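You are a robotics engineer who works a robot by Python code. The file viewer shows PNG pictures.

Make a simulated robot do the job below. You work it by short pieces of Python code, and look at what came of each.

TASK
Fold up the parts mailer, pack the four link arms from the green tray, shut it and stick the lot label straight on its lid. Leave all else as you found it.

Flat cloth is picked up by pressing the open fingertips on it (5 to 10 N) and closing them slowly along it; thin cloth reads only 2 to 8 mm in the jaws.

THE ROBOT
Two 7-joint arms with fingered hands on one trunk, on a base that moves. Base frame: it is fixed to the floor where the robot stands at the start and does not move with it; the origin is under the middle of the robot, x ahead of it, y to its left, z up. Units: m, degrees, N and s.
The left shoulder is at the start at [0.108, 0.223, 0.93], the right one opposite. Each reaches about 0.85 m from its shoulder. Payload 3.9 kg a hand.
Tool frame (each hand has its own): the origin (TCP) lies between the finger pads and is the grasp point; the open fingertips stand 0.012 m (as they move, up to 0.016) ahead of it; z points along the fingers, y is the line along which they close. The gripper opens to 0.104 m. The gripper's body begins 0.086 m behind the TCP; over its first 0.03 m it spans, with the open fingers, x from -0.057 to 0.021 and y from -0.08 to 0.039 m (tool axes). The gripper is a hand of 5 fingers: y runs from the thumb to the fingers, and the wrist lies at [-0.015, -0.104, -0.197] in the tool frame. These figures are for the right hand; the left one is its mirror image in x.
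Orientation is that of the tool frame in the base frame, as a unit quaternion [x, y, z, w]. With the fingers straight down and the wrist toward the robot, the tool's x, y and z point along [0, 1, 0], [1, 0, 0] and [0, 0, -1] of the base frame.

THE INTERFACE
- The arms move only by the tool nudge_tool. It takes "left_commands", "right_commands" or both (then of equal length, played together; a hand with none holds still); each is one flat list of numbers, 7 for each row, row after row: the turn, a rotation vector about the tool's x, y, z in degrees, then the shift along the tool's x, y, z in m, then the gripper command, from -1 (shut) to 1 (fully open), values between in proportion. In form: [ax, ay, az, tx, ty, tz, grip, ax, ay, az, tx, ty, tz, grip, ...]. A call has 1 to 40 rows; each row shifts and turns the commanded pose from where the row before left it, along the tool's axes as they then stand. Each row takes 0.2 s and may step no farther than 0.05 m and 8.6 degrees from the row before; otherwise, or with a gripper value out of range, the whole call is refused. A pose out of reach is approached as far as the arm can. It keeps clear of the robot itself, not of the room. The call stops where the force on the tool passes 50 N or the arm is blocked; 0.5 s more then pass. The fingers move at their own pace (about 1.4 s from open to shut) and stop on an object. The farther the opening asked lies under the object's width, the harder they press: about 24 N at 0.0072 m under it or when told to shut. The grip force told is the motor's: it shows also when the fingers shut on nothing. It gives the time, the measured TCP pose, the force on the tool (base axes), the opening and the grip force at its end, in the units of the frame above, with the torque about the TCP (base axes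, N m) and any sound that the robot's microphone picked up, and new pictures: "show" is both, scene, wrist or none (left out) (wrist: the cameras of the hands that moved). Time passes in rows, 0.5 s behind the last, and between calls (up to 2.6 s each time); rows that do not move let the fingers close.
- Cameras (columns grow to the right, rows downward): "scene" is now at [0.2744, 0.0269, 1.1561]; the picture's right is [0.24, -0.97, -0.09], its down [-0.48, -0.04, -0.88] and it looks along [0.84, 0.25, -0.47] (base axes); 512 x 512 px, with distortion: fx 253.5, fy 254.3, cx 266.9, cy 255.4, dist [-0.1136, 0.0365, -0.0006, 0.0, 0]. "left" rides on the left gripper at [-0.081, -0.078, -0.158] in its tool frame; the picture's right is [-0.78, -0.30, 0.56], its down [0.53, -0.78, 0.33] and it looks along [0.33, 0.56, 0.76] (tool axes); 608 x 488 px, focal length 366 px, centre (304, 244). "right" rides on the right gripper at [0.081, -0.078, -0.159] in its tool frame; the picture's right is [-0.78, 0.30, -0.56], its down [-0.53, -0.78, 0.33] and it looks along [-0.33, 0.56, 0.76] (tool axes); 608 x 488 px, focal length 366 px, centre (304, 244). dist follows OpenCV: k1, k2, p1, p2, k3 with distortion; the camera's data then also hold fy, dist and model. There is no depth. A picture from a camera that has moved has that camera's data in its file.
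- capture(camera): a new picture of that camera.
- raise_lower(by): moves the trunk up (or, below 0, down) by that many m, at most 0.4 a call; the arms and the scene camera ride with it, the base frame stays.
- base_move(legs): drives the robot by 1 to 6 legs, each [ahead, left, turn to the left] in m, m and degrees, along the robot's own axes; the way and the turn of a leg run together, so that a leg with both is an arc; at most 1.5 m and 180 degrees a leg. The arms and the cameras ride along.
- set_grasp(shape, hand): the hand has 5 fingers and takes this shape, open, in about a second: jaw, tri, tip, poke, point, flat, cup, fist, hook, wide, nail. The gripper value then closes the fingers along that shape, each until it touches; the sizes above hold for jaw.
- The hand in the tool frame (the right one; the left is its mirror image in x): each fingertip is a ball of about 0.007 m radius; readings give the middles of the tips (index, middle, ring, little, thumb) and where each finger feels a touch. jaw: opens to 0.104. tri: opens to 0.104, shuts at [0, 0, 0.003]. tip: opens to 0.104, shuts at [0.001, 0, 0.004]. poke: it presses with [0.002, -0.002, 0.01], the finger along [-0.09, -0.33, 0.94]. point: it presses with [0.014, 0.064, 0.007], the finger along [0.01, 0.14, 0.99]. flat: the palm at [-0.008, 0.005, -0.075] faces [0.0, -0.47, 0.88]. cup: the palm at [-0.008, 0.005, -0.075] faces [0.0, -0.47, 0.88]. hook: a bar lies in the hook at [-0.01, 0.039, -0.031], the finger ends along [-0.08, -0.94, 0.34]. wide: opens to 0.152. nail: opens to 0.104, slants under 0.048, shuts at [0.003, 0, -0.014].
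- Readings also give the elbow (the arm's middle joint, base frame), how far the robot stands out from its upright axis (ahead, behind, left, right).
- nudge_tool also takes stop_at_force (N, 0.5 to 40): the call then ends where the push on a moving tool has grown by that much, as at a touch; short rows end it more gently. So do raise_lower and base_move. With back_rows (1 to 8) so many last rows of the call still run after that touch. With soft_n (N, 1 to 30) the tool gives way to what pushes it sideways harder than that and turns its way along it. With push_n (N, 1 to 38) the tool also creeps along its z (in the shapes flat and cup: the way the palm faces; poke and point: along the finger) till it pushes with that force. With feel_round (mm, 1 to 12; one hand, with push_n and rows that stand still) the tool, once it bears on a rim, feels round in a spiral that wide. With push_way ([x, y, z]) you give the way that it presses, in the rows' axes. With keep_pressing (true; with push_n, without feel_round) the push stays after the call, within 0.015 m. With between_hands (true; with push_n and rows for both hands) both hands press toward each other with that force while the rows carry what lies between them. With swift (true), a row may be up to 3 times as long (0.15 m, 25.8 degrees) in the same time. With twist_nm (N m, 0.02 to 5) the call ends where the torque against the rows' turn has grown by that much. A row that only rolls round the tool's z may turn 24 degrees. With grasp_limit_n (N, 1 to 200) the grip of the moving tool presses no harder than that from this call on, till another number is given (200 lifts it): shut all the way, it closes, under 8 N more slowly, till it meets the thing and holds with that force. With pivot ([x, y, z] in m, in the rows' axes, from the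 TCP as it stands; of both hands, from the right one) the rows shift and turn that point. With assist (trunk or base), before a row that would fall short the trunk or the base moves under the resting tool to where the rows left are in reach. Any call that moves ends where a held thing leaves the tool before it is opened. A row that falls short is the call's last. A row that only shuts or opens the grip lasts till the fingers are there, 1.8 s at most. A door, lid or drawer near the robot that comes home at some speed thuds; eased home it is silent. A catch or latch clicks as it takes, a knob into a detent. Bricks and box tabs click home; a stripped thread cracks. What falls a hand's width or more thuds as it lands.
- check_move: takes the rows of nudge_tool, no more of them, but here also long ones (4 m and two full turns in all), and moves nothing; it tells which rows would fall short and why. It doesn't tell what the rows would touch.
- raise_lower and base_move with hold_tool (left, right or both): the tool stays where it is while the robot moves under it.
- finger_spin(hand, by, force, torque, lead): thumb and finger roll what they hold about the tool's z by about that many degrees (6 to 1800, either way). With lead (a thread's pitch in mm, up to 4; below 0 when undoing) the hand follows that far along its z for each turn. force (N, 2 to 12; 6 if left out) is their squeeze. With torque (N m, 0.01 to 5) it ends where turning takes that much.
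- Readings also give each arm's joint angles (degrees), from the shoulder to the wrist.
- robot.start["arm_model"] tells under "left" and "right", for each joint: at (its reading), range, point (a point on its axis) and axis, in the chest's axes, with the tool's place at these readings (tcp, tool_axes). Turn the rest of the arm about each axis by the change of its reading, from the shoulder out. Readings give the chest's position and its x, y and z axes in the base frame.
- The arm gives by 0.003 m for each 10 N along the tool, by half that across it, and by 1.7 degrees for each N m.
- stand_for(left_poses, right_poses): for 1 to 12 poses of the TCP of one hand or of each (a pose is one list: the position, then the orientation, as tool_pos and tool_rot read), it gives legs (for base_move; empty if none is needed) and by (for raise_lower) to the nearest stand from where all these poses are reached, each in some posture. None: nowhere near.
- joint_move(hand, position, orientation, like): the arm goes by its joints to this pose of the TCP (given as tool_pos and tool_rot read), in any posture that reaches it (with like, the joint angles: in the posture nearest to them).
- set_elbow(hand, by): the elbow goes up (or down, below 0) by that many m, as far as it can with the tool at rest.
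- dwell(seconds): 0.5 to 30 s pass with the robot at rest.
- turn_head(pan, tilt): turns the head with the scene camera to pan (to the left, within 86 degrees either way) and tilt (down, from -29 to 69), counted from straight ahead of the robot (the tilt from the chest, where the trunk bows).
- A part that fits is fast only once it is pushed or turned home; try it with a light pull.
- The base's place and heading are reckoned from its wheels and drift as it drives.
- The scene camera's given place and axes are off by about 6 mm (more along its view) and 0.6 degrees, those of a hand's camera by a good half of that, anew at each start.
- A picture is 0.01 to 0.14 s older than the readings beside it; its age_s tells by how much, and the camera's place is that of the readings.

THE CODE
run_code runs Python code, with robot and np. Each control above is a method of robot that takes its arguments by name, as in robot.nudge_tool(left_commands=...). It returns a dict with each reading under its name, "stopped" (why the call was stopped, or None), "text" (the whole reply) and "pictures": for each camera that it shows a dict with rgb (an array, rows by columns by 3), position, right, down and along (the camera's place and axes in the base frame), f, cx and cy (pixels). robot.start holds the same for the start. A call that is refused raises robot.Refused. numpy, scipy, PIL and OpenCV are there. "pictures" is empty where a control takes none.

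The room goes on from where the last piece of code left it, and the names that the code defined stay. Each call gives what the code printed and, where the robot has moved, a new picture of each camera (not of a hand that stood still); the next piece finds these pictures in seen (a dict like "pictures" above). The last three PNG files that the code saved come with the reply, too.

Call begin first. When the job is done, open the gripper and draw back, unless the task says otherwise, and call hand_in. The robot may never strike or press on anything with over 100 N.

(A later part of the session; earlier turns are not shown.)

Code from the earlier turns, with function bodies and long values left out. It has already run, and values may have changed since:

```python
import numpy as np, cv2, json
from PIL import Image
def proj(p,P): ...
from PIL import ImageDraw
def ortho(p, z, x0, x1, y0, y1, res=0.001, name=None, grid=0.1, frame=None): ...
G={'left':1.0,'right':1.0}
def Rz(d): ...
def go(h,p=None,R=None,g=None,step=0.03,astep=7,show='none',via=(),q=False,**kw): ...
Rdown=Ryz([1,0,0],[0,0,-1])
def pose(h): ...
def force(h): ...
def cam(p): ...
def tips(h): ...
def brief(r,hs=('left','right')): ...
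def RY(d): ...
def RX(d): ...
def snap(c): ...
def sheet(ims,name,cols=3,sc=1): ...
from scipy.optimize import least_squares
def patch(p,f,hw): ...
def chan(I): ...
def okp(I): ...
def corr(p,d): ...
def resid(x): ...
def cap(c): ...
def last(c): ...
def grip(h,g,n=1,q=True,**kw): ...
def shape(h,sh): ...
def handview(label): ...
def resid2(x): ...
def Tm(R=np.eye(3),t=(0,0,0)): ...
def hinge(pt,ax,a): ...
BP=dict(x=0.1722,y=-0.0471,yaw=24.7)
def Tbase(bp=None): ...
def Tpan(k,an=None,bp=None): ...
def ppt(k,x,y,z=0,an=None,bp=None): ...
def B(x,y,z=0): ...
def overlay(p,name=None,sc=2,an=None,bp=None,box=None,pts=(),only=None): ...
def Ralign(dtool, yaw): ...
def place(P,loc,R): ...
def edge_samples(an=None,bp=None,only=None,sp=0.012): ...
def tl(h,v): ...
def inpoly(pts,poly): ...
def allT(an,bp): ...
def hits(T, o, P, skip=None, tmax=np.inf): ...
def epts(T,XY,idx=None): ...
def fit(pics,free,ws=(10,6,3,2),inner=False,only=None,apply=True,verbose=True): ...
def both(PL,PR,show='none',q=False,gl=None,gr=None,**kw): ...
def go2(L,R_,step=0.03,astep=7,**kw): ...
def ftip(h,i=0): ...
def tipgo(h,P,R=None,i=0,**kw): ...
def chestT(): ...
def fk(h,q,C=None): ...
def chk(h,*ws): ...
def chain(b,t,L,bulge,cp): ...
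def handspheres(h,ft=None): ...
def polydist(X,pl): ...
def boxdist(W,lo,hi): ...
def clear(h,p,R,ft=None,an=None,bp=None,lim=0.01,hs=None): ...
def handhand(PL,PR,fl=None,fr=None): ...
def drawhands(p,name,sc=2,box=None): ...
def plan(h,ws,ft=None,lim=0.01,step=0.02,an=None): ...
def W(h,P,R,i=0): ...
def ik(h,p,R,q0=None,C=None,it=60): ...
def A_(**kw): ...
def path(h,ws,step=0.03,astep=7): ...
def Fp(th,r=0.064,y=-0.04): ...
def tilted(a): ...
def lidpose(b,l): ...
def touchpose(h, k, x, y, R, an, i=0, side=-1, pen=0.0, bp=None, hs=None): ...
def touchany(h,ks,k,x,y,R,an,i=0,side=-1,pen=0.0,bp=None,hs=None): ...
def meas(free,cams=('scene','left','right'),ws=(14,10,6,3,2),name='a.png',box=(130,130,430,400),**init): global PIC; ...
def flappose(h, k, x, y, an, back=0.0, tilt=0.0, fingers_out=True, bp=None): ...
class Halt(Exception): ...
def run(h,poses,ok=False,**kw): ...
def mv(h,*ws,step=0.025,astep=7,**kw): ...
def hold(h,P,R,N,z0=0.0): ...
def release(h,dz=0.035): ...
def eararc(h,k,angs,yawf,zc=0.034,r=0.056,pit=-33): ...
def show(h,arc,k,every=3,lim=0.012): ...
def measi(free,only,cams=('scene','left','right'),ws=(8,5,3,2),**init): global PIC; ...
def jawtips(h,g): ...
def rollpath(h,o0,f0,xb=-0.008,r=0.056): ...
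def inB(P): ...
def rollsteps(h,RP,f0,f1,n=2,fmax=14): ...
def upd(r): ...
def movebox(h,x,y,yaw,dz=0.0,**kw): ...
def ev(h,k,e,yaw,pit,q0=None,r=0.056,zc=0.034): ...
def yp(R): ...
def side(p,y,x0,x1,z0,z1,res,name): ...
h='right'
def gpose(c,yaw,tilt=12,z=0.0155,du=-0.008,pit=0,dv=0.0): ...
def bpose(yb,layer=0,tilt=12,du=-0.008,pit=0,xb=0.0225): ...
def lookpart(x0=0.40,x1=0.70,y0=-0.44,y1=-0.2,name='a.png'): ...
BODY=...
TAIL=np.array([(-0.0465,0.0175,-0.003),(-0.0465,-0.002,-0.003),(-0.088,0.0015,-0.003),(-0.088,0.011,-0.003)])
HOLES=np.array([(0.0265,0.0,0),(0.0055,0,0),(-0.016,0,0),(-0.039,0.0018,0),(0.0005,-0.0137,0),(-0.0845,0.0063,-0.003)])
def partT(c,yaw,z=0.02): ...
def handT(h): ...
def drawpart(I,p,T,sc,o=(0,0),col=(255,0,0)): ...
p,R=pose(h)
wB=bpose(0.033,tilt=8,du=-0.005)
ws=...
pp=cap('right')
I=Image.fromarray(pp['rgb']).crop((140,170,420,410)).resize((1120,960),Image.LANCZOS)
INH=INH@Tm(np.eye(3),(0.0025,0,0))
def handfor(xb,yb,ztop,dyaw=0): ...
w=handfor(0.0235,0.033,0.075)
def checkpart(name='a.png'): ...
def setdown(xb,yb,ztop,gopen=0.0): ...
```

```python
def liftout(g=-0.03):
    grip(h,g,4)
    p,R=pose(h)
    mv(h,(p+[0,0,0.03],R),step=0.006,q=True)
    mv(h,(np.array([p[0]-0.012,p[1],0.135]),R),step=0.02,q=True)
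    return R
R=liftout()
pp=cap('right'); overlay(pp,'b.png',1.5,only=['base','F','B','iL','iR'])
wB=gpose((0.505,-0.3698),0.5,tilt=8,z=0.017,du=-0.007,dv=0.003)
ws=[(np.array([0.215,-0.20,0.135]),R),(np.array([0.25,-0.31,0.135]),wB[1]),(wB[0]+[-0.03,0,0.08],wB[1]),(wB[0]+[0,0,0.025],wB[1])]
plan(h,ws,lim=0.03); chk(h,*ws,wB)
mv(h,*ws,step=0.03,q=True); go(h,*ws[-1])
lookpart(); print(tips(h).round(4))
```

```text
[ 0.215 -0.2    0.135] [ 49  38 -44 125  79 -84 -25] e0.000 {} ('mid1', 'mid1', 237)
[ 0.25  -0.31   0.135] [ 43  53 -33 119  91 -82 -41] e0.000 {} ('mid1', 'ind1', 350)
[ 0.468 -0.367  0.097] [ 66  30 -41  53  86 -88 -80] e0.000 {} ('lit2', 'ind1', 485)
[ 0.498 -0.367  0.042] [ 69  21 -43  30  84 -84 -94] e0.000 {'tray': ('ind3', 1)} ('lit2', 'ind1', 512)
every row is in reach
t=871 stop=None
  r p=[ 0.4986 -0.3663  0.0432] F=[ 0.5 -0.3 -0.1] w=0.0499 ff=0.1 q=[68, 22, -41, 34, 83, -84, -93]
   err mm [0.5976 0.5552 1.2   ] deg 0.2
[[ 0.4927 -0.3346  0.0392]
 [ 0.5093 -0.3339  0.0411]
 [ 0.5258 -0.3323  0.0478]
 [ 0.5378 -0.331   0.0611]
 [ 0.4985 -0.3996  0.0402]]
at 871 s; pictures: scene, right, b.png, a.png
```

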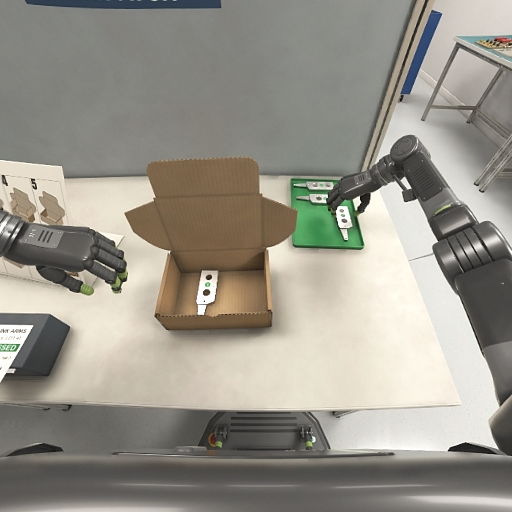

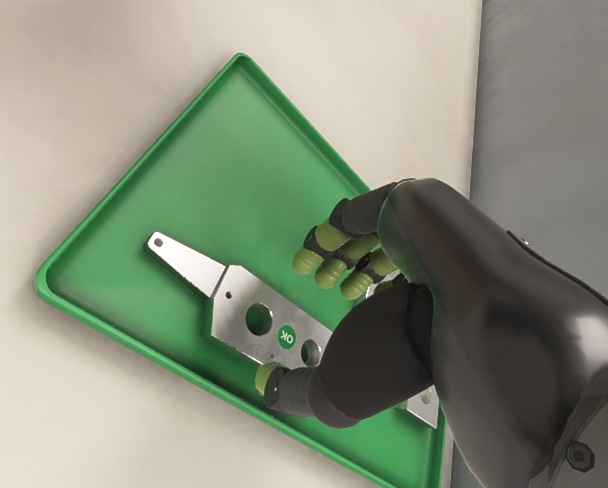

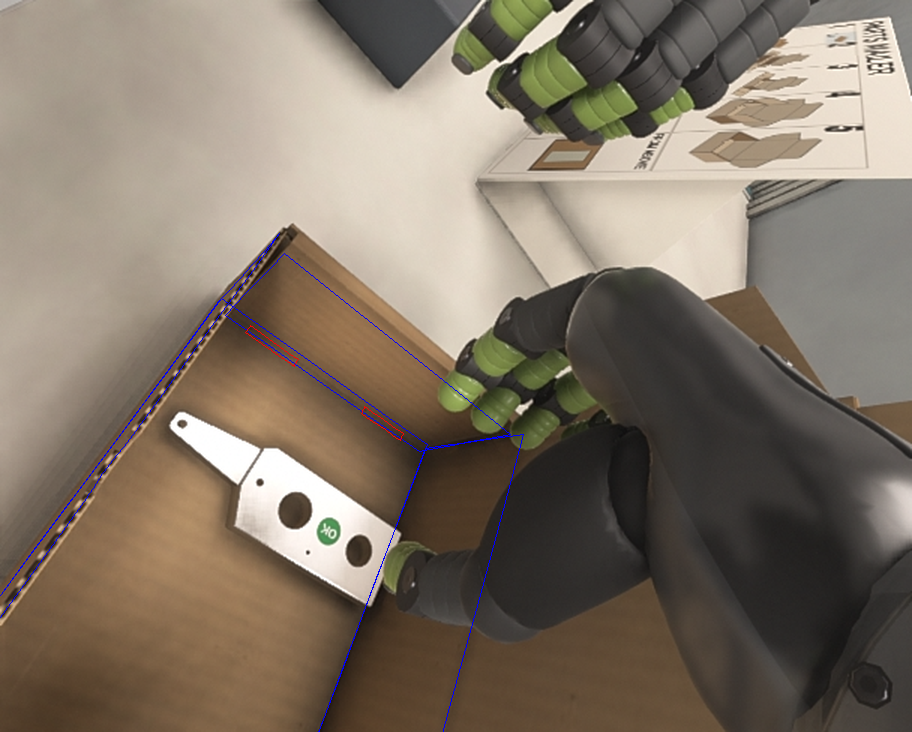

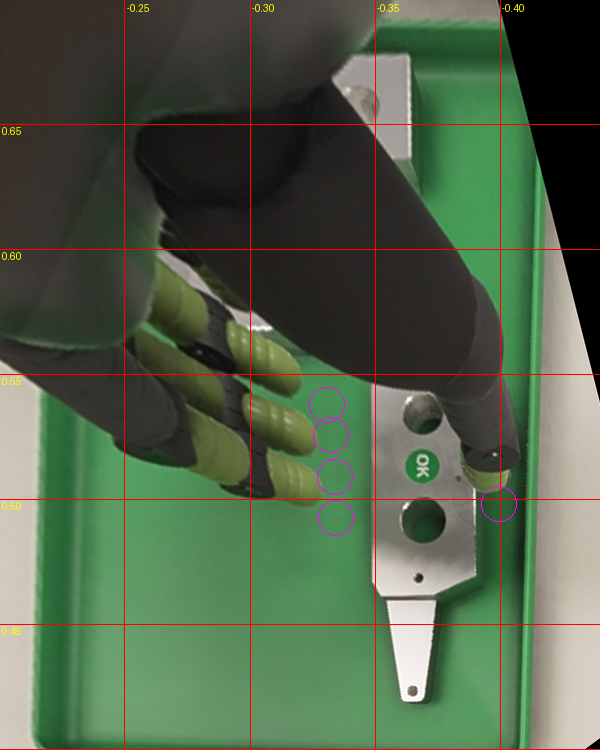

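```python
p,R=pose(h)
r=go(h,[p[0]-0.001,p[1]+0.0005,0.0168],R,step=0.003,stop_at_force=3.5)
print(tips(h).round(4))
def closelift(c,yaw):
    global INH
    grip(h,-0.17,3); r=grip(h,-0.5,4,q=False)
    INH=np.linalg.inv(handT(h))@partT(c,yaw)
    p,R=pose(h)
    mv(h,(p+[0,0,0.012],R),step=0.003,q=True)
    r=grip(h,G[h],3,q=False)
    inhand()
def inhand():
    pp=cap('right'); I=Image.fromarray(pp['rgb']).crop((140,170,460,470)).resize((960,900),Image.LANCZOS); drawpart(I,pp,handT(h)@INH,3,np.array([140,170])).save('a.png')
if pose(h)[0][2]<0.0205: closelift((0.506,-0.368),0.8)
```

```text
t=873 stop=None
  r p=[ 0.4958 -0.3642  0.0173] F=[0.2 0.4 3.4] w=0.0499 ff=0.1 q=[67, 21, -41, 30, 83, -82, -96]
  | right_touch: [[0.0099, 0.034, 0.0122], -, -, -, -]
   err mm [-1.8032  1.6522  0.5   ] deg 0.2
[[ 0.4899 -0.3324  0.0134]
 [ 0.5065 -0.3317  0.0154]
 [ 0.523  -0.3301  0.022 ]
 [ 0.535  -0.3289  0.0354]
 [ 0.4957 -0.3974  0.0142]]
t=876 stop=None
  r p=[ 0.4971 -0.364   0.0176] F=[ 0.3 -0.2  4. ] w=0.0328 ff=23.4 q=[67, 21, -41, 30, 83, -82, -96]
  | left_mean force: [-0.27, -0.09, -0.12]
  | right_mean force: [-0.36, 0.86, 4.3]
  | right_touch: [[0.0069, 0.0224, 0.0054], [-0.0115, 0.0213, 0.0042], [-0.0273, 0.0204, 0.0055], -, [0.0001, -0.0201, 0.0027]]
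t=878 stop=None
  r p=[ 0.4965 -0.3651  0.0268] F=[-0.8  0.2 -1.8] w=0.0328 ff=22.3 q=[67, 22, -41, 33, 83, -83, -94]
  | left_mean force: [0.34, -0.13, -0.04]
  | right_mean force: [-0.18, 0.13, -0.96]
  | right_touch: [[0.0059, 0.0222, 0.0038], [-0.0115, 0.0211, 0.0041], [-0.0301, 0.0215, 0.0071], -, [0.0, -0.0196, 0.0027]]
at 878 s; pictures: scene, right, a.png
```

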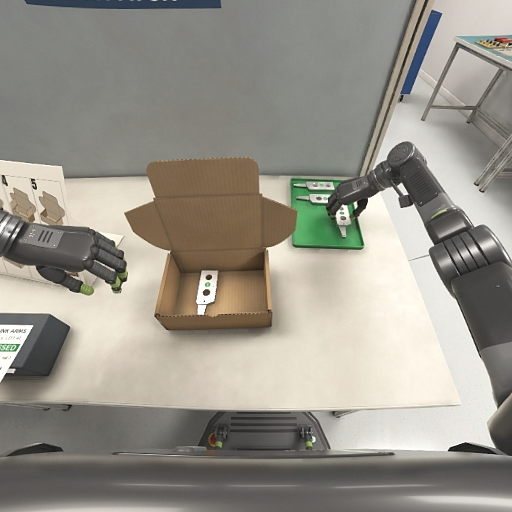

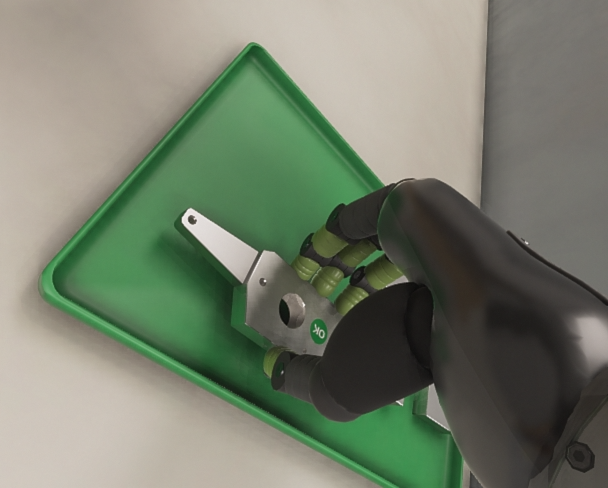

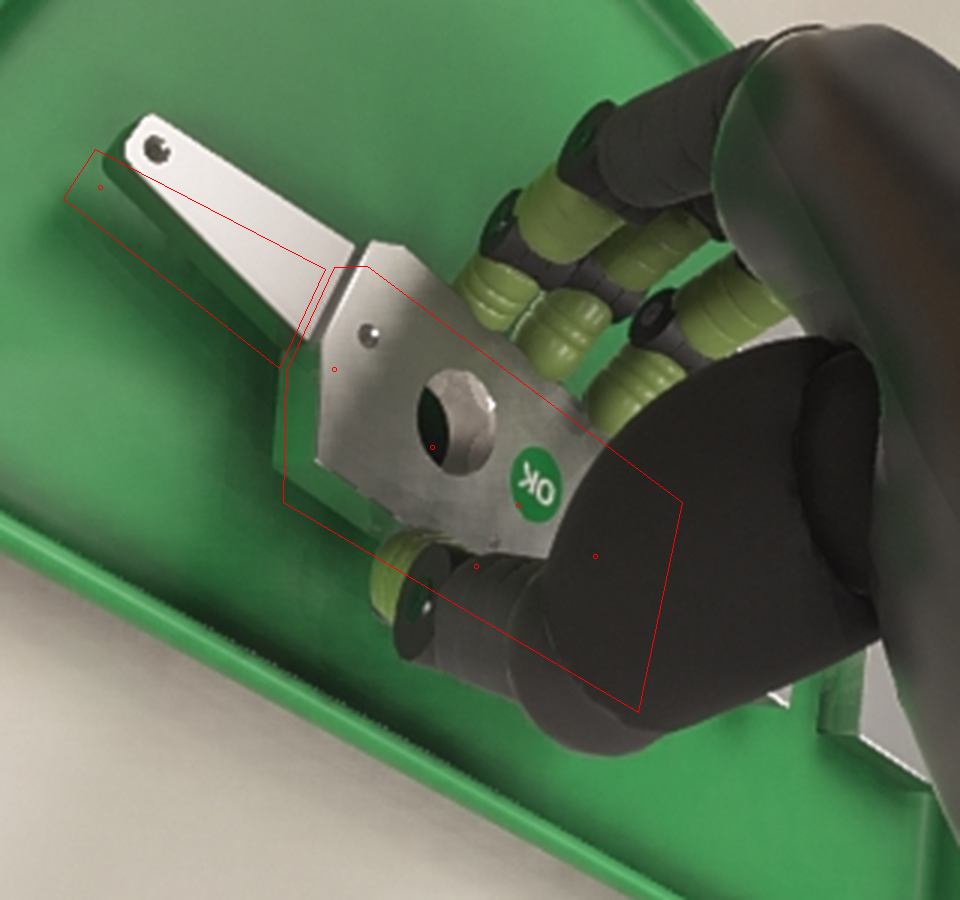

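```python
TAIL[2:,0]=-0.0862; HOLES[5,0]=-0.0823
def fitinh(uvs,sc=3,o=(140,170)):
    # uvs: dict hole index -> (u,v) in the crop
    global INH
    pp=cap('right'); T0=handT(h)@INH; idx=list(uvs); obs=np.array([uvs[i] for i in idx])/sc+o-0.5
    def D(x): return Tm(Rz(x[2])@RY(x[3]),(x[0],x[1],x[4]))
    def f(x):
        T=T0@D(x); return np.concatenate([(proj(pp,HOLES[idx]@T[:3,:3].T+T[:3,3])-obs).ravel(),[x[3]/1.5,x[4]/0.001]])
    s_=least_squares(f,np.zeros(5),x_scale=[.001,.001,1,1,.001]); INH=INH@D(s_.x); print(s_.x.round(4),np.abs(s_.fun).max().round(2))
fitinh({5:(157,149),3:(369,335),2:(457,422),1:(537,484),4:(494,540)})
def carry(yb,xb=0.0235):
    p,R=pose(h); w=handfor(xb-0.001,yb,0.115)
    ws=[(p+[-0.01,0,0.07],R),(np.array([0.40,-0.35,0.13]),w[1]),(np.array([0.25,-0.31,0.135]),w[1]),(np.array([0.215,-0.20,0.135]),w[1]),(np.array([w[0][0]-0.02,w[0][1]-0.03,0.135]),w[1]),w]
    plan(h,ws,lim=0.02)
    mv(h,*ws,step=0.03,q=True)
    go(h,*handfor(xb,yb,0.075),step=0.006,stop_at_force=4)
    checkpart()
carry(-0.037)
```

```text
[ 0.0016  0.0052 -3.0585  0.6302  0.0013] 1.42
[ 0.486 -0.365  0.097] [ 69  26 -40  44  83 -89 -84] e0.000 {'tray': ('ind3', 3)} ('lit2', 'ind1', 495)
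[ 0.4  -0.35  0.13] [ 59  37 -36  77  89 -92 -70] e0.000 {} ('ring1', 'ind1', 435)
[ 0.25  -0.31   0.135] [ 42  50 -31 117  92 -86 -47] e0.000 {} ('mid1', 'mid1', 353)
[ 0.215 -0.2    0.135] [ 47  36 -42 125  79 -86 -28] e0.000 {} ('mid1', 'mid1', 240)
[ 0.234 -0.1    0.135] [ 54  19 -51 115  69 -86 -22] e0.000 {} ('mid1', 'ind1', 148)
[ 0.254 -0.07   0.111] [ 54  15 -54 107  66 -82 -26] e0.000 {} ('ring2', 'ind1', 132)
t=886 stop=None
  r p=[ 0.2538 -0.07    0.069 ] F=[0.4 0.3 0. ] w=0.0328 ff=21.8 q=[51, 17, -57, 106, 64, -77, -28]
  | right_touch: [[0.0061, 0.0207, 0.0036], [-0.0111, 0.021, 0.0046], [-0.0297, 0.02, 0.007], -, [-0.0001, -0.0207, 0.0031]]
   err mm [-1.1891  0.1102 -2.2179] deg 0.5
at 886 s; pictures: scene, right, a.png
```

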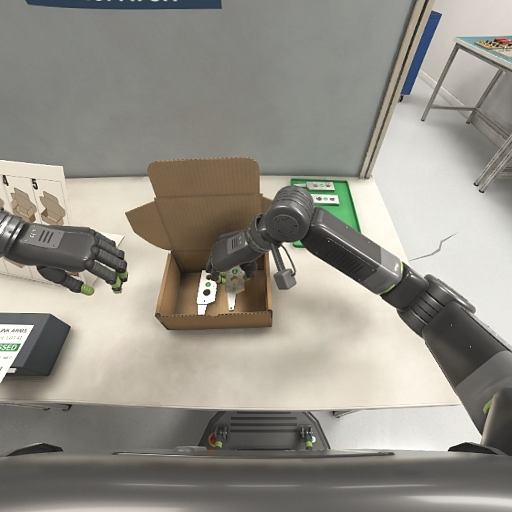

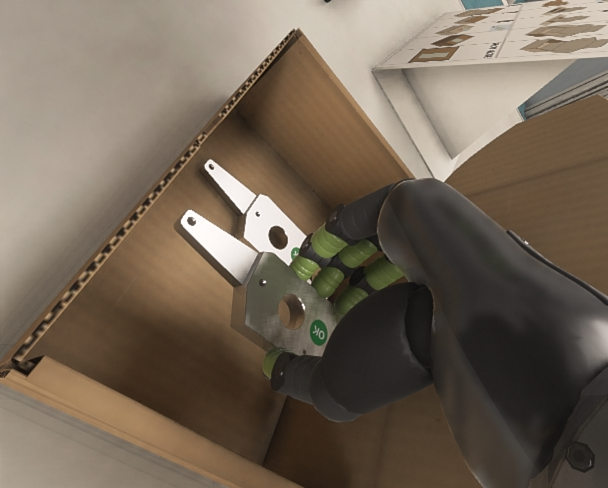

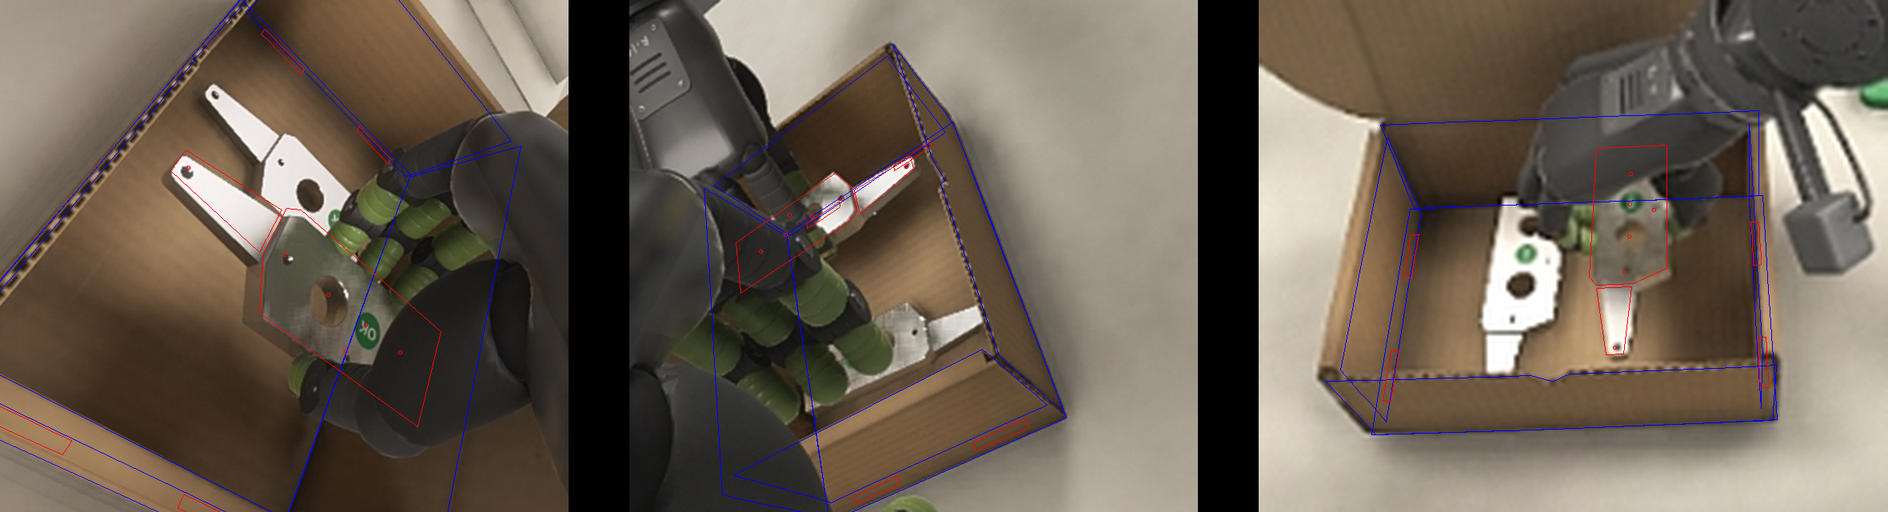

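```python
setdown(0.0235,-0.037,0.020)
R=liftout()
pp=cap('right'); ortho(pp,0.0165,-0.09,0.09,-0.125,0.125,0.0003,'b.png',grid=0.025,frame=(Tbase()[:3,3],Tbase()[:3,:3]))
wC=gpose((0.5848,-0.323),-90.7,tilt=7,z=0.017,du=-0.008)
ws=[(np.array([0.215,-0.20,0.135]),R),(np.array([0.25,-0.34,0.135]),Rz(70)@RY(-5)@Rdown),(np.array([0.45,-0.35,0.11]),Rz(20)@RY(-5)@Rdown),(wC[0]+[-0.01,0,0.06],wC[1]),(wC[0]+[0,0,0.025],wC[1])]
plan(h,ws,lim=0.03); chk(h,*ws,wC)
```

```text
>> stopped in row 9 (right hand) the force on the tool changed by as much as was asked; the commanded pose now lies on the row's line, as far along as the tool got
t=891 stop=stopped in row 9 (right hand): the force on the tool changed by as much as was asked; the commanded pose now lies on the row's line, as far along as the tool got
  r p=[ 0.2546 -0.0703  0.0169] F=[ 0.1 -0.2 -0.4] w=0.0323 ff=21.0 q=[46, 18, -60, 102, 61, -71, -33]
  | right_touch: [[0.0066, 0.0214, 0.0036], [-0.0115, 0.0209, 0.0045], [-0.0296, 0.0195, 0.0072], -, [-0.0009, -0.0207, 0.003]]
  | stopped in row 9 (right hand): the force on the tool changed by as much as was asked; the commanded pose now lies on the row's line, as far along as the tool got
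   err mm [-0.3315 -0.1808  6.6821] deg 0.5
part top at [[ 0.0231 -0.0372  0.0177]]
[ 0.215 -0.2    0.135] [ 49  38 -43 125  80 -83 -28] e0.000 {} ('mid1', 'mid1', 237)
[ 0.25  -0.34   0.135] [ 34  60 -26 120  92 -74 -26] e0.000 {} ('mid1', 'ind1', 386)
[ 0.45 -0.35  0.11] [ 50  39 -37  94  48 -72  14] e0.000 {} ('ring1', 'cam', 396)
[ 0.575 -0.315  0.077] [ 68  13 -47  49  26 -69  25] e0.000 {} ('lit1', 'cam', 392)
[ 0.585 -0.315  0.042] [ 67  10 -47  40  26 -62  23] e0.000 {'tray': ('ind3', 0)} ('lit1', 'cam', 399)
every row is in reach
at 895 s; pictures: scene, right, b.png
```

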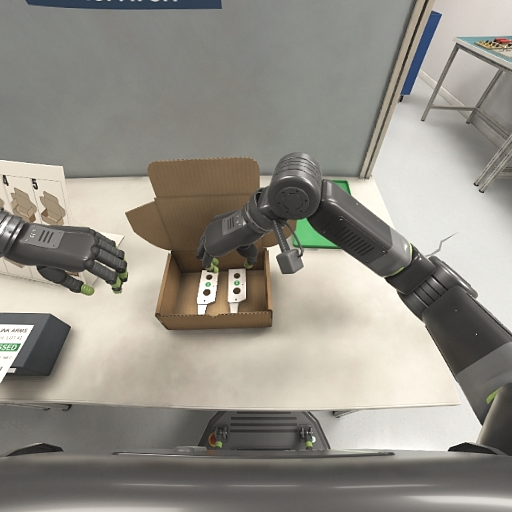

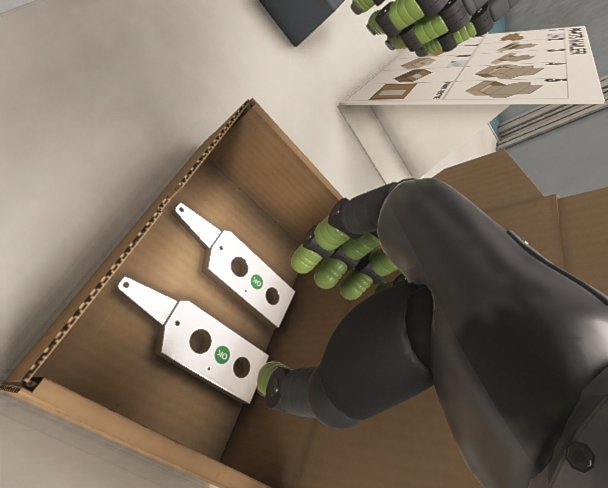

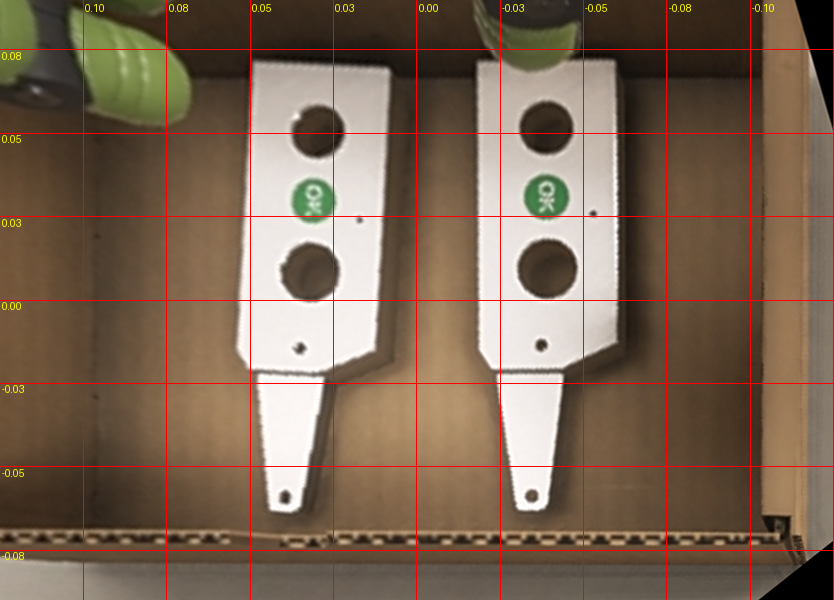

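```python
mv(h,*ws,step=0.03,q=True); go(h,*ws[-1])
lookpart(); print(tips(h).round(4))
```

```text
t=902 stop=None
  r p=[ 0.5853 -0.3147  0.0407] F=[ 0.5 -0.  -1.2] w=0.0500 ff=0.0 q=[67, 10, -46, 42, 25, -63, 24]
   err mm [ 0.3738  0.2804 -1.3   ] deg 0.3
[[ 0.6173 -0.3099  0.0361]
 [ 0.6167 -0.3262  0.0384]
 [ 0.6182 -0.3423  0.0439]
 [ 0.6201 -0.3559  0.0573]
 [ 0.5526 -0.3148  0.0377]]
at 902 s; pictures: scene, right, a.png
```

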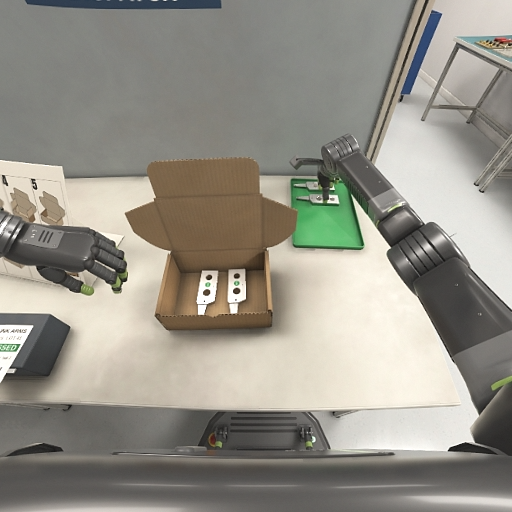

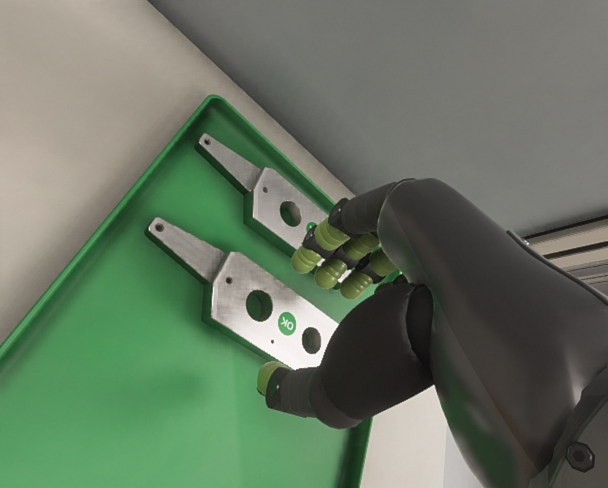

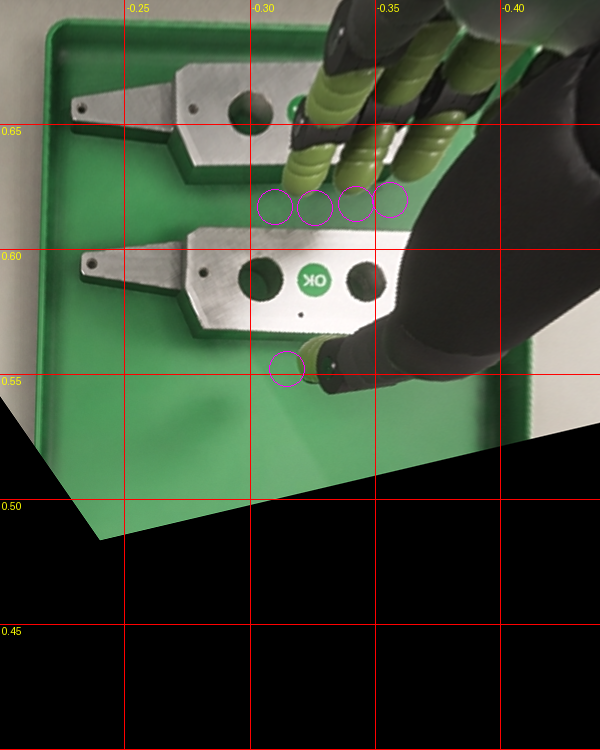

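```python
p,R=pose(h)
r=go(h,[p[0]+0.002,p[1]+0.001,0.0168],R,step=0.003,stop_at_force=3.5)
print(tips(h).round(4))
if pose(h)[0][2]<0.0205: closelift((0.5875,-0.321),-91)
```

```text
t=904 stop=None
  r p=[ 0.5883 -0.3128  0.0189] F=[0.5 0.4 0.2] w=0.0500 ff=0.0 q=[66, 8, -46, 37, 24, -59, 23]
   err mm [0.9785 0.9048 2.1   ] deg 0.1
[[ 0.6203 -0.308   0.0143]
 [ 0.6197 -0.3242  0.0166]
 [ 0.6212 -0.3403  0.0221]
 [ 0.6232 -0.354   0.0355]
 [ 0.5555 -0.313   0.0159]]
t=907 stop=None
  r p=[ 0.5883 -0.3132  0.0193] F=[-0.9  0.5  1.3] w=0.0337 ff=24.0 q=[66, 8, -46, 37, 24, -59, 23]
  | left_mean force: [0.09, -0.01, -0.05]
  | right_mean force: [0.41, 0.18, 0.71]
  | right_touch: [[0.0074, 0.0222, 0.0037], [-0.0112, 0.0216, 0.004], [-0.0267, 0.0203, 0.0058], -, [0.0013, -0.0206, 0.0036]]
t=909 stop=None
  r p=[ 0.5882 -0.313   0.0307] F=[-0.3 -0.4 -1.1] w=0.0332 ff=24.3 q=[66, 9, -46, 39, 24, -61, 23]
  | left_mean force: [-0.21, -0.44, -0.11]
  | right_mean force: [0.01, 0.19, -1.22]
  | right_touch: [[0.0067, 0.0223, 0.0044], [-0.0113, 0.021, 0.0035], [-0.0301, 0.0203, 0.0075], -, [0.0002, -0.0209, 0.0037]]
at 909 s; pictures: scene, right, a.png
```

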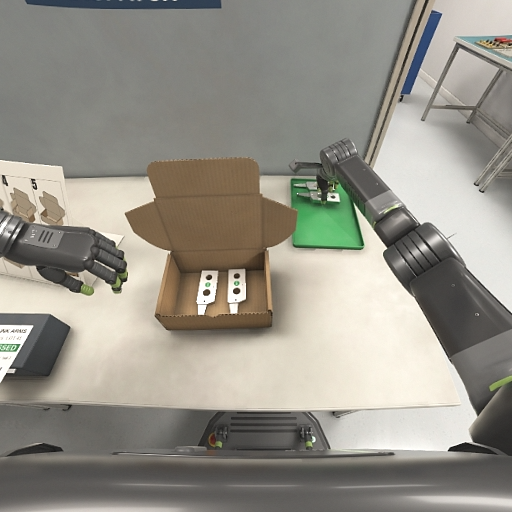

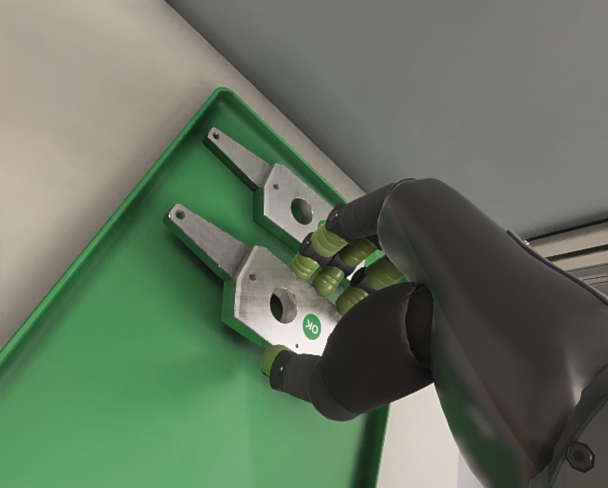

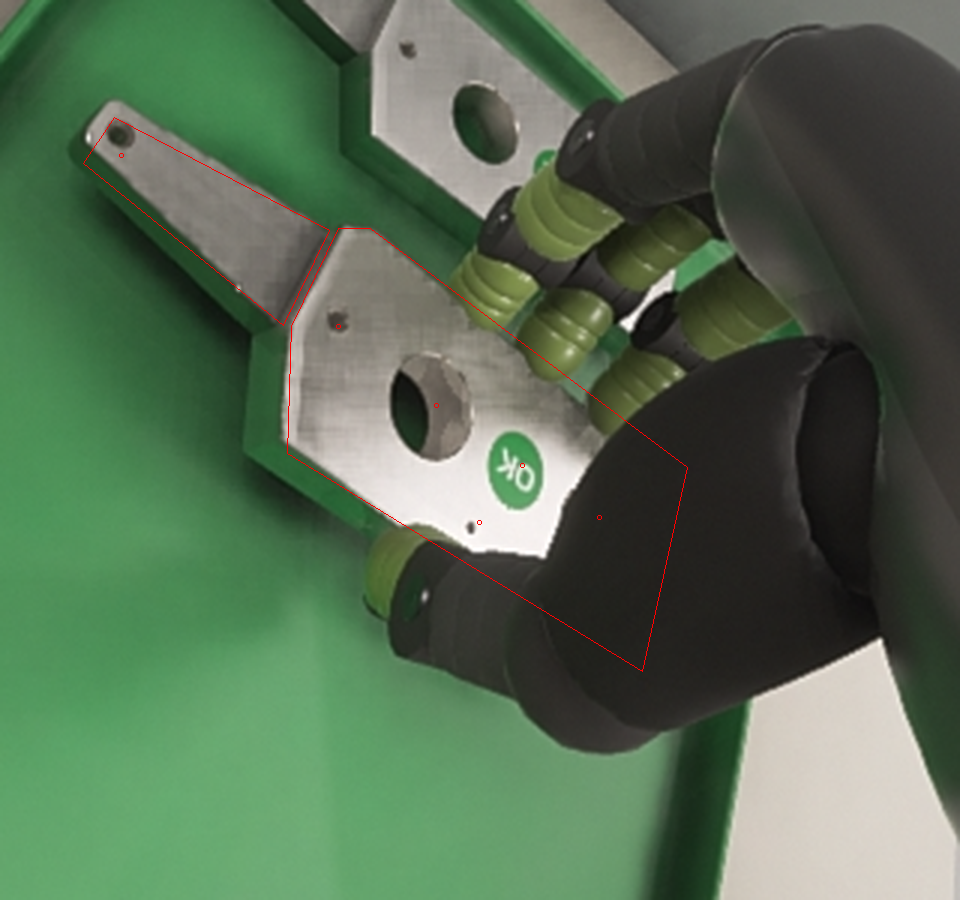

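```python
fitinh({5:(120,135),3:(338,321),2:(431,406),1:(515,471),4:(470,528)})
def carry2(yb,xb=0.024,dyaw=0):
    p,R=pose(h); w=handfor(xb-0.001,yb,0.115,dyaw)
    ws=[(p+[-0.01,0,0.07],R),(np.array([0.46,-0.36,0.12]),Rz(35)@R),(np.array([0.36,-0.36,0.13]),w[1]),(np.array([0.25,-0.31,0.135]),w[1]),(np.array([0.215,-0.20,0.135]),w[1]),(np.array([w[0][0]-0.02,w[0][1]-0.03,0.135]),w[1]),w]
    plan(h,ws,lim=0.02)
    mv(h,*ws,step=0.03,q=True)
    go(h,*handfor(xb,yb,0.075,dyaw),step=0.006,stop_at_force=4)
    checkpart()
carry2(0.031,dyaw=-2)
```

```text
[-0.0019 -0.002  -2.4291  0.8131  0.0011] 1.14
[ 0.578 -0.313  0.101] [ 69  12 -45  49  26 -72  24] e0.000 {'tray': ('ind3', 7)} ('lit1', 'cam', 392)
[ 0.46 -0.36  0.12] [ 55  37 -37  87  54 -77  -6] e0.000 {} ('ring1', 'cam', 413)
[ 0.36 -0.36  0.13] [ 54  44 -35  89  92 -91 -63] e0.000 {} ('ring1', 'ind1', 428)
[ 0.25  -0.31   0.135] [ 43  51 -32 118  92 -85 -44] e0.000 {} ('mid1', 'ind1', 352)
[ 0.215 -0.2    0.135] [ 48  37 -43 125  79 -85 -25] e0.000 {} ('mid1', 'ind1', 240)
[ 0.234 -0.028  0.135] [ 58   8 -57 106  63 -84 -16] e0.000 {} ('ring2', 'ind1', 79)
[0.254 0.002 0.113] [ 58   4 -59  98  61 -80 -20] e0.000 {'tuck': ('wrist', 20)} ('ring2', 'palm', 68)
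t=918 stop=None
  r p=[0.2535 0.0038 0.074 ] F=[-0.4 -0.  -2.2] w=0.0328 ff=23.1 q=[55, 5, -62, 97, 59, -76, -21]
  | right_touch: [[0.0053, 0.0224, 0.0042], [-0.0113, 0.0216, 0.0039], [-0.03, 0.0206, 0.0075], -, [0.0008, -0.0208, 0.0029]]
   err mm [-1.8188  1.545   0.8701] deg 0.3
at 918 s; pictures: scene, right, a.png
```

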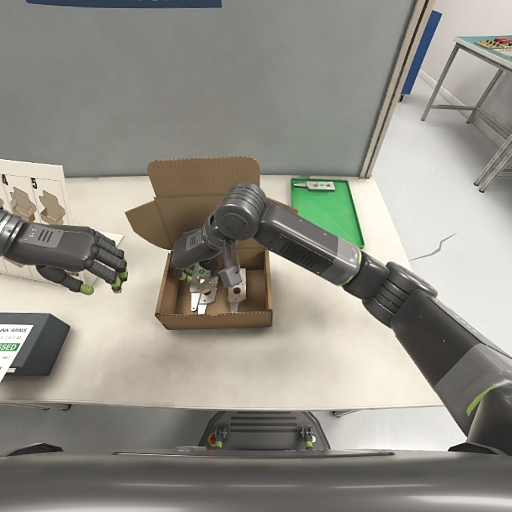

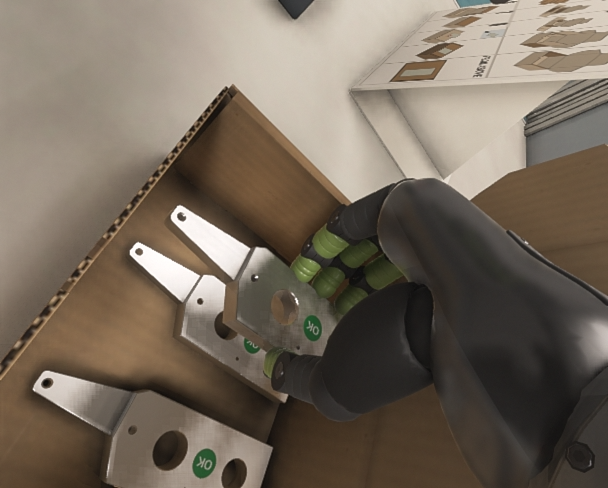

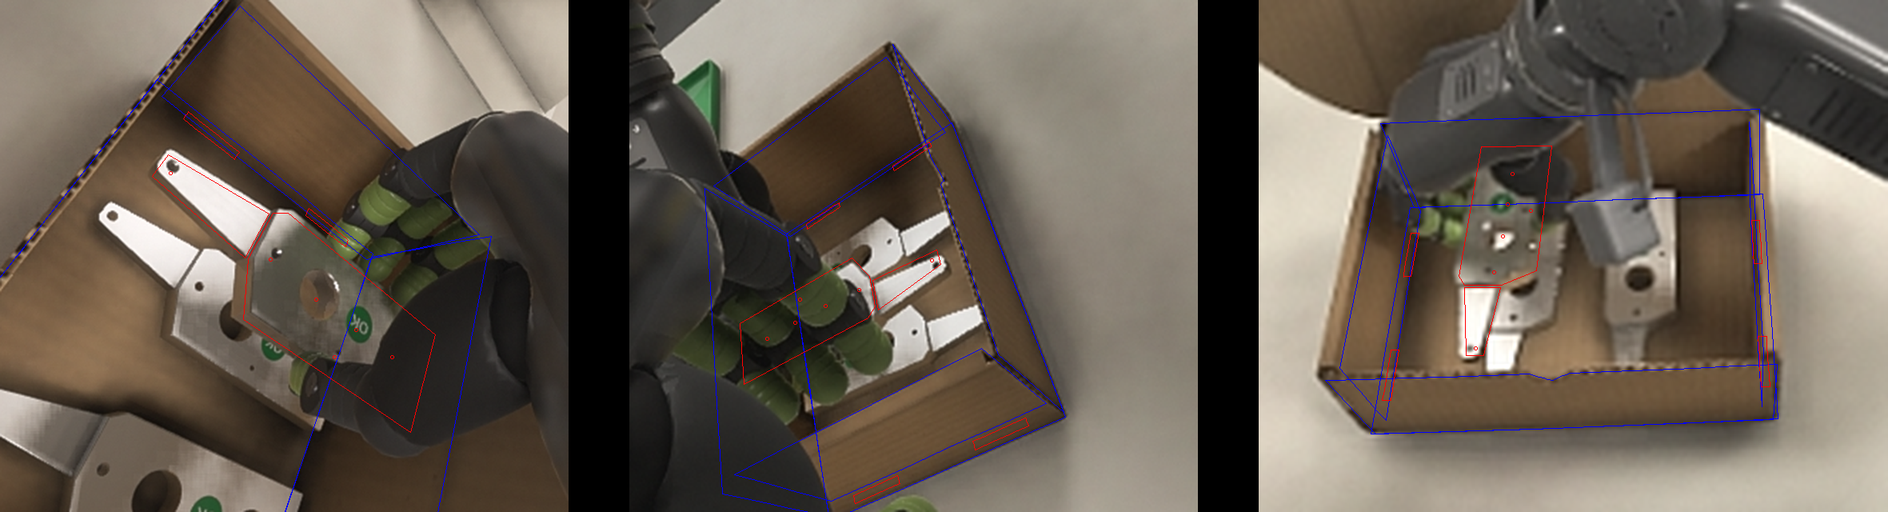

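```python
def setdown(xb,yb,ztop,dyaw=0):
    w=handfor(xb,yb,ztop+0.012,dyaw); r=go(h,*w,step=0.006,stop_at_force=4,q=True)
    if r['stopped']: brief(r,(h,)); raise Halt('early')
    w=handfor(xb,yb,ztop-0.006,dyaw); r=go(h,*w,step=0.002,stop_at_force=3)
    T=handT(h)@INH; print('part top at',inB(T[:3,3]).round(4))
    return r
setdown(0.025,0.029,0.037,-1.5)
R=liftout()
pp=cap('right'); ortho(pp,0.033,-0.09,0.09,-0.125,0.125,0.0003,'b.png',grid=0.025,frame=(Tbase()[:3,3],Tbase()[:3,:3]))
ws=[(np.array([0.215,-0.20,0.135]),R),(np.array([0.25,-0.34,0.135]),Rz(70)@RY(-5)@Rdown),(np.array([0.45,-0.35,0.11]),Rz(20)@RY(-5)@Rdown)]
mv(h,*ws,step=0.03,q=True)
shape(h,'point'); grip(h,1,2)
Rp=Rz(0)@RY(0)@Rdown
ws=[W(h,(0.62,-0.30,0.08),Rp),W(h,(0.654,-0.2995,0.04),Rp),W(h,(0.654,-0.2995,0.018),Rp)]
plan(h,ws,lim=0.04); chk(h,*ws)
```

```text
t=922 stop=None
  r p=[ 0.2573 -0.0005  0.0297] F=[-0.2 -0.7  1.2] w=0.0323 ff=22.0 q=[51, 7, -64, 94, 58, -71, -25]
  | right_touch: [[0.0055, 0.0206, 0.0044], [-0.0112, 0.0213, 0.0033], [-0.0303, 0.0197, 0.0068], -, [0.0002, -0.0207, 0.0027]]
   err mm [ 0.8397 -0.7772  0.5701] deg 0.3
part top at [[0.0258 0.0281 0.0286]]
[ 0.557 -0.312  0.08 ] [ 64  17 -43  58  31 -70  26] e0.000 {} ('lit1', 'cam', 392)
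[ 0.591 -0.312  0.04 ] [ 68  10 -43  37  31 -58  19] e0.000 {'tray': ('ind3', 3), 'table': ('ind3', 33)} ('lit1', 'cam', 414)
[ 0.591 -0.312  0.018] [ 67   9 -43  33  31 -55  19] e0.000 {'table': ('ind3', 11), 'tray': ('ind3', -19)} ('lit1', 'cam', 416)
every row is in reach
at 934 s; pictures: scene, right, b.png
```

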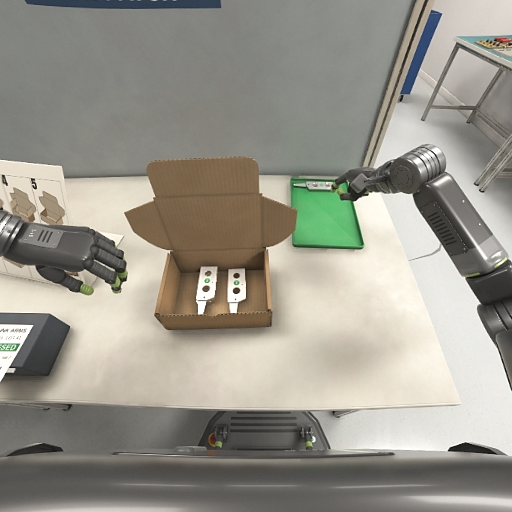

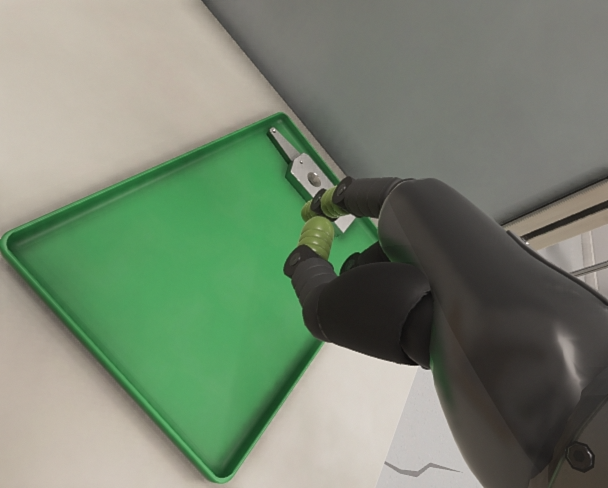

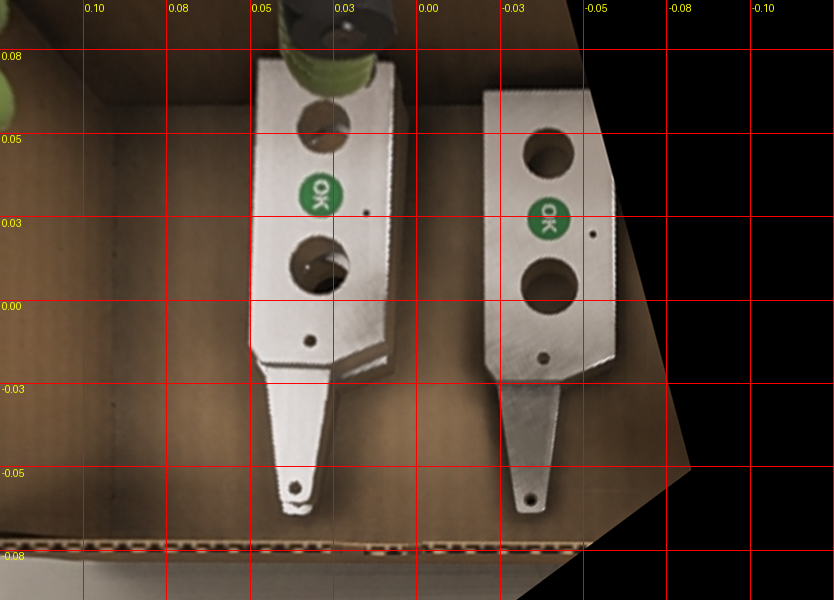

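```python
mv(h,*ws[:2],q=True); go(h,*ws[1])
lookpart(); print(tips(h).round(4))
```

```text
t=937 stop=None
  r p=[ 0.5892 -0.3128  0.041 ] F=[0.4 0.1 0.5] w=0.0963 ff=0.1 q=[66, 11, -42, 40, 30, -60, 20]
   err mm [-2.228  -1.0133  0.9   ] deg 0.2
[[ 0.6518 -0.2988  0.0405]
 [ 0.5822 -0.3221  0.0996]
 [ 0.5788 -0.3381  0.1046]
 [ 0.579  -0.3502  0.1082]
 [ 0.6195 -0.2947  0.0682]]
at 937 s; pictures: scene, right, a.png
```

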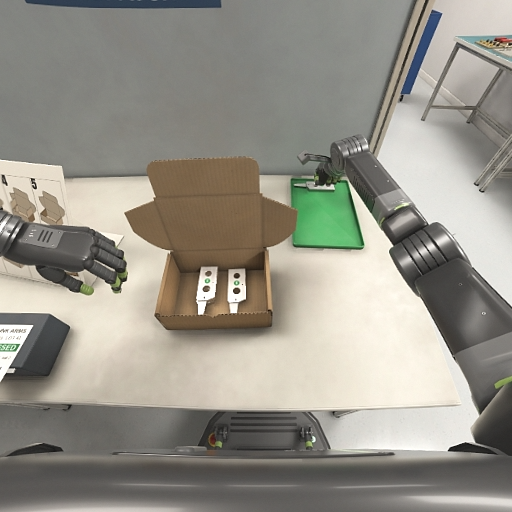

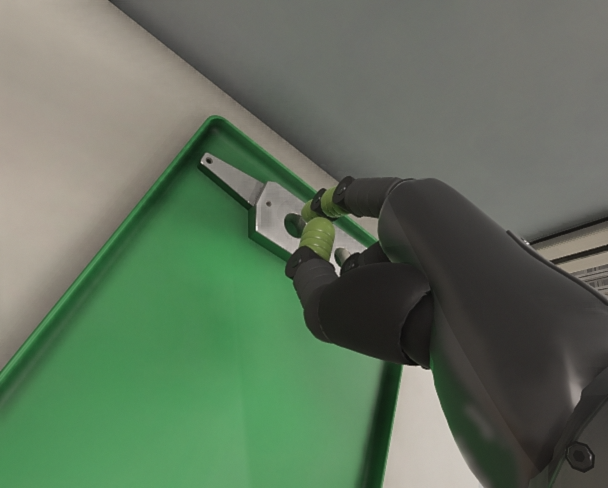

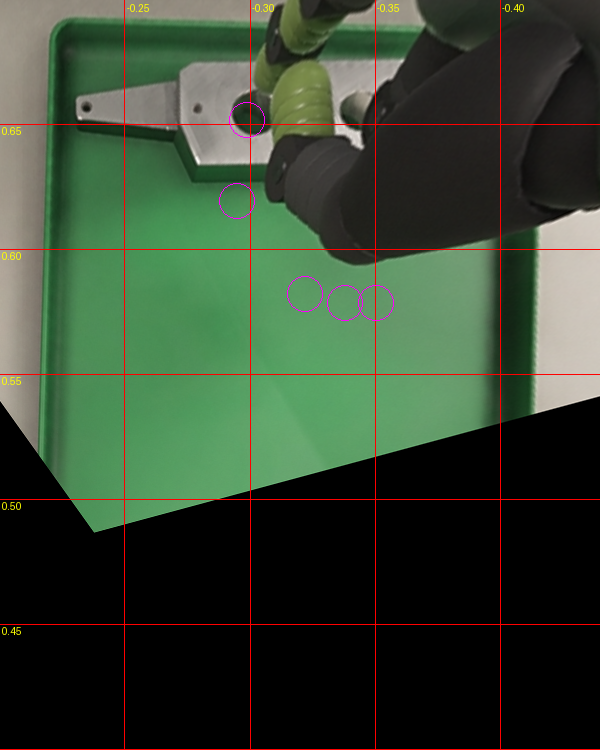

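```python
p,R=pose(h)
r=go(h,p+[0.002,-0.002,-0.024],R,step=0.002,stop_at_force=2.5)
print(tips(h)[0].round(4))
p,R=pose(h)
r=go(h,p+[-0.02,0,0],R,step=0.003,stop_at_force=5)
lookpart(); print(tips(h)[0].round(4))
```

```text
t=940 stop=None
  r p=[ 0.5928 -0.3137  0.0172] F=[1.  0.2 0. ] w=0.0963 ff=0.1 q=[66, 9, -42, 35, 30, -55, 18]
   err mm [1.5922 1.1078 0.2   ] deg 0.2
[ 0.6554 -0.2996  0.0168]
t=942 stop=None
  r p=[ 0.5732 -0.3157  0.0159] F=[ 0.1 -0.6  0.1] w=0.0001 ff=0.1 q=[61, 14, -42, 47, 28, -60, 23]
  | right_touch: [[0.0133, 0.057, 0.0004], -, -, -, -]
   err mm [ 0.4049 -2.0398 -1.3   ] deg 0.1
[ 0.6362 -0.3022  0.016 ]
at 942 s; pictures: scene, right, a.png
```

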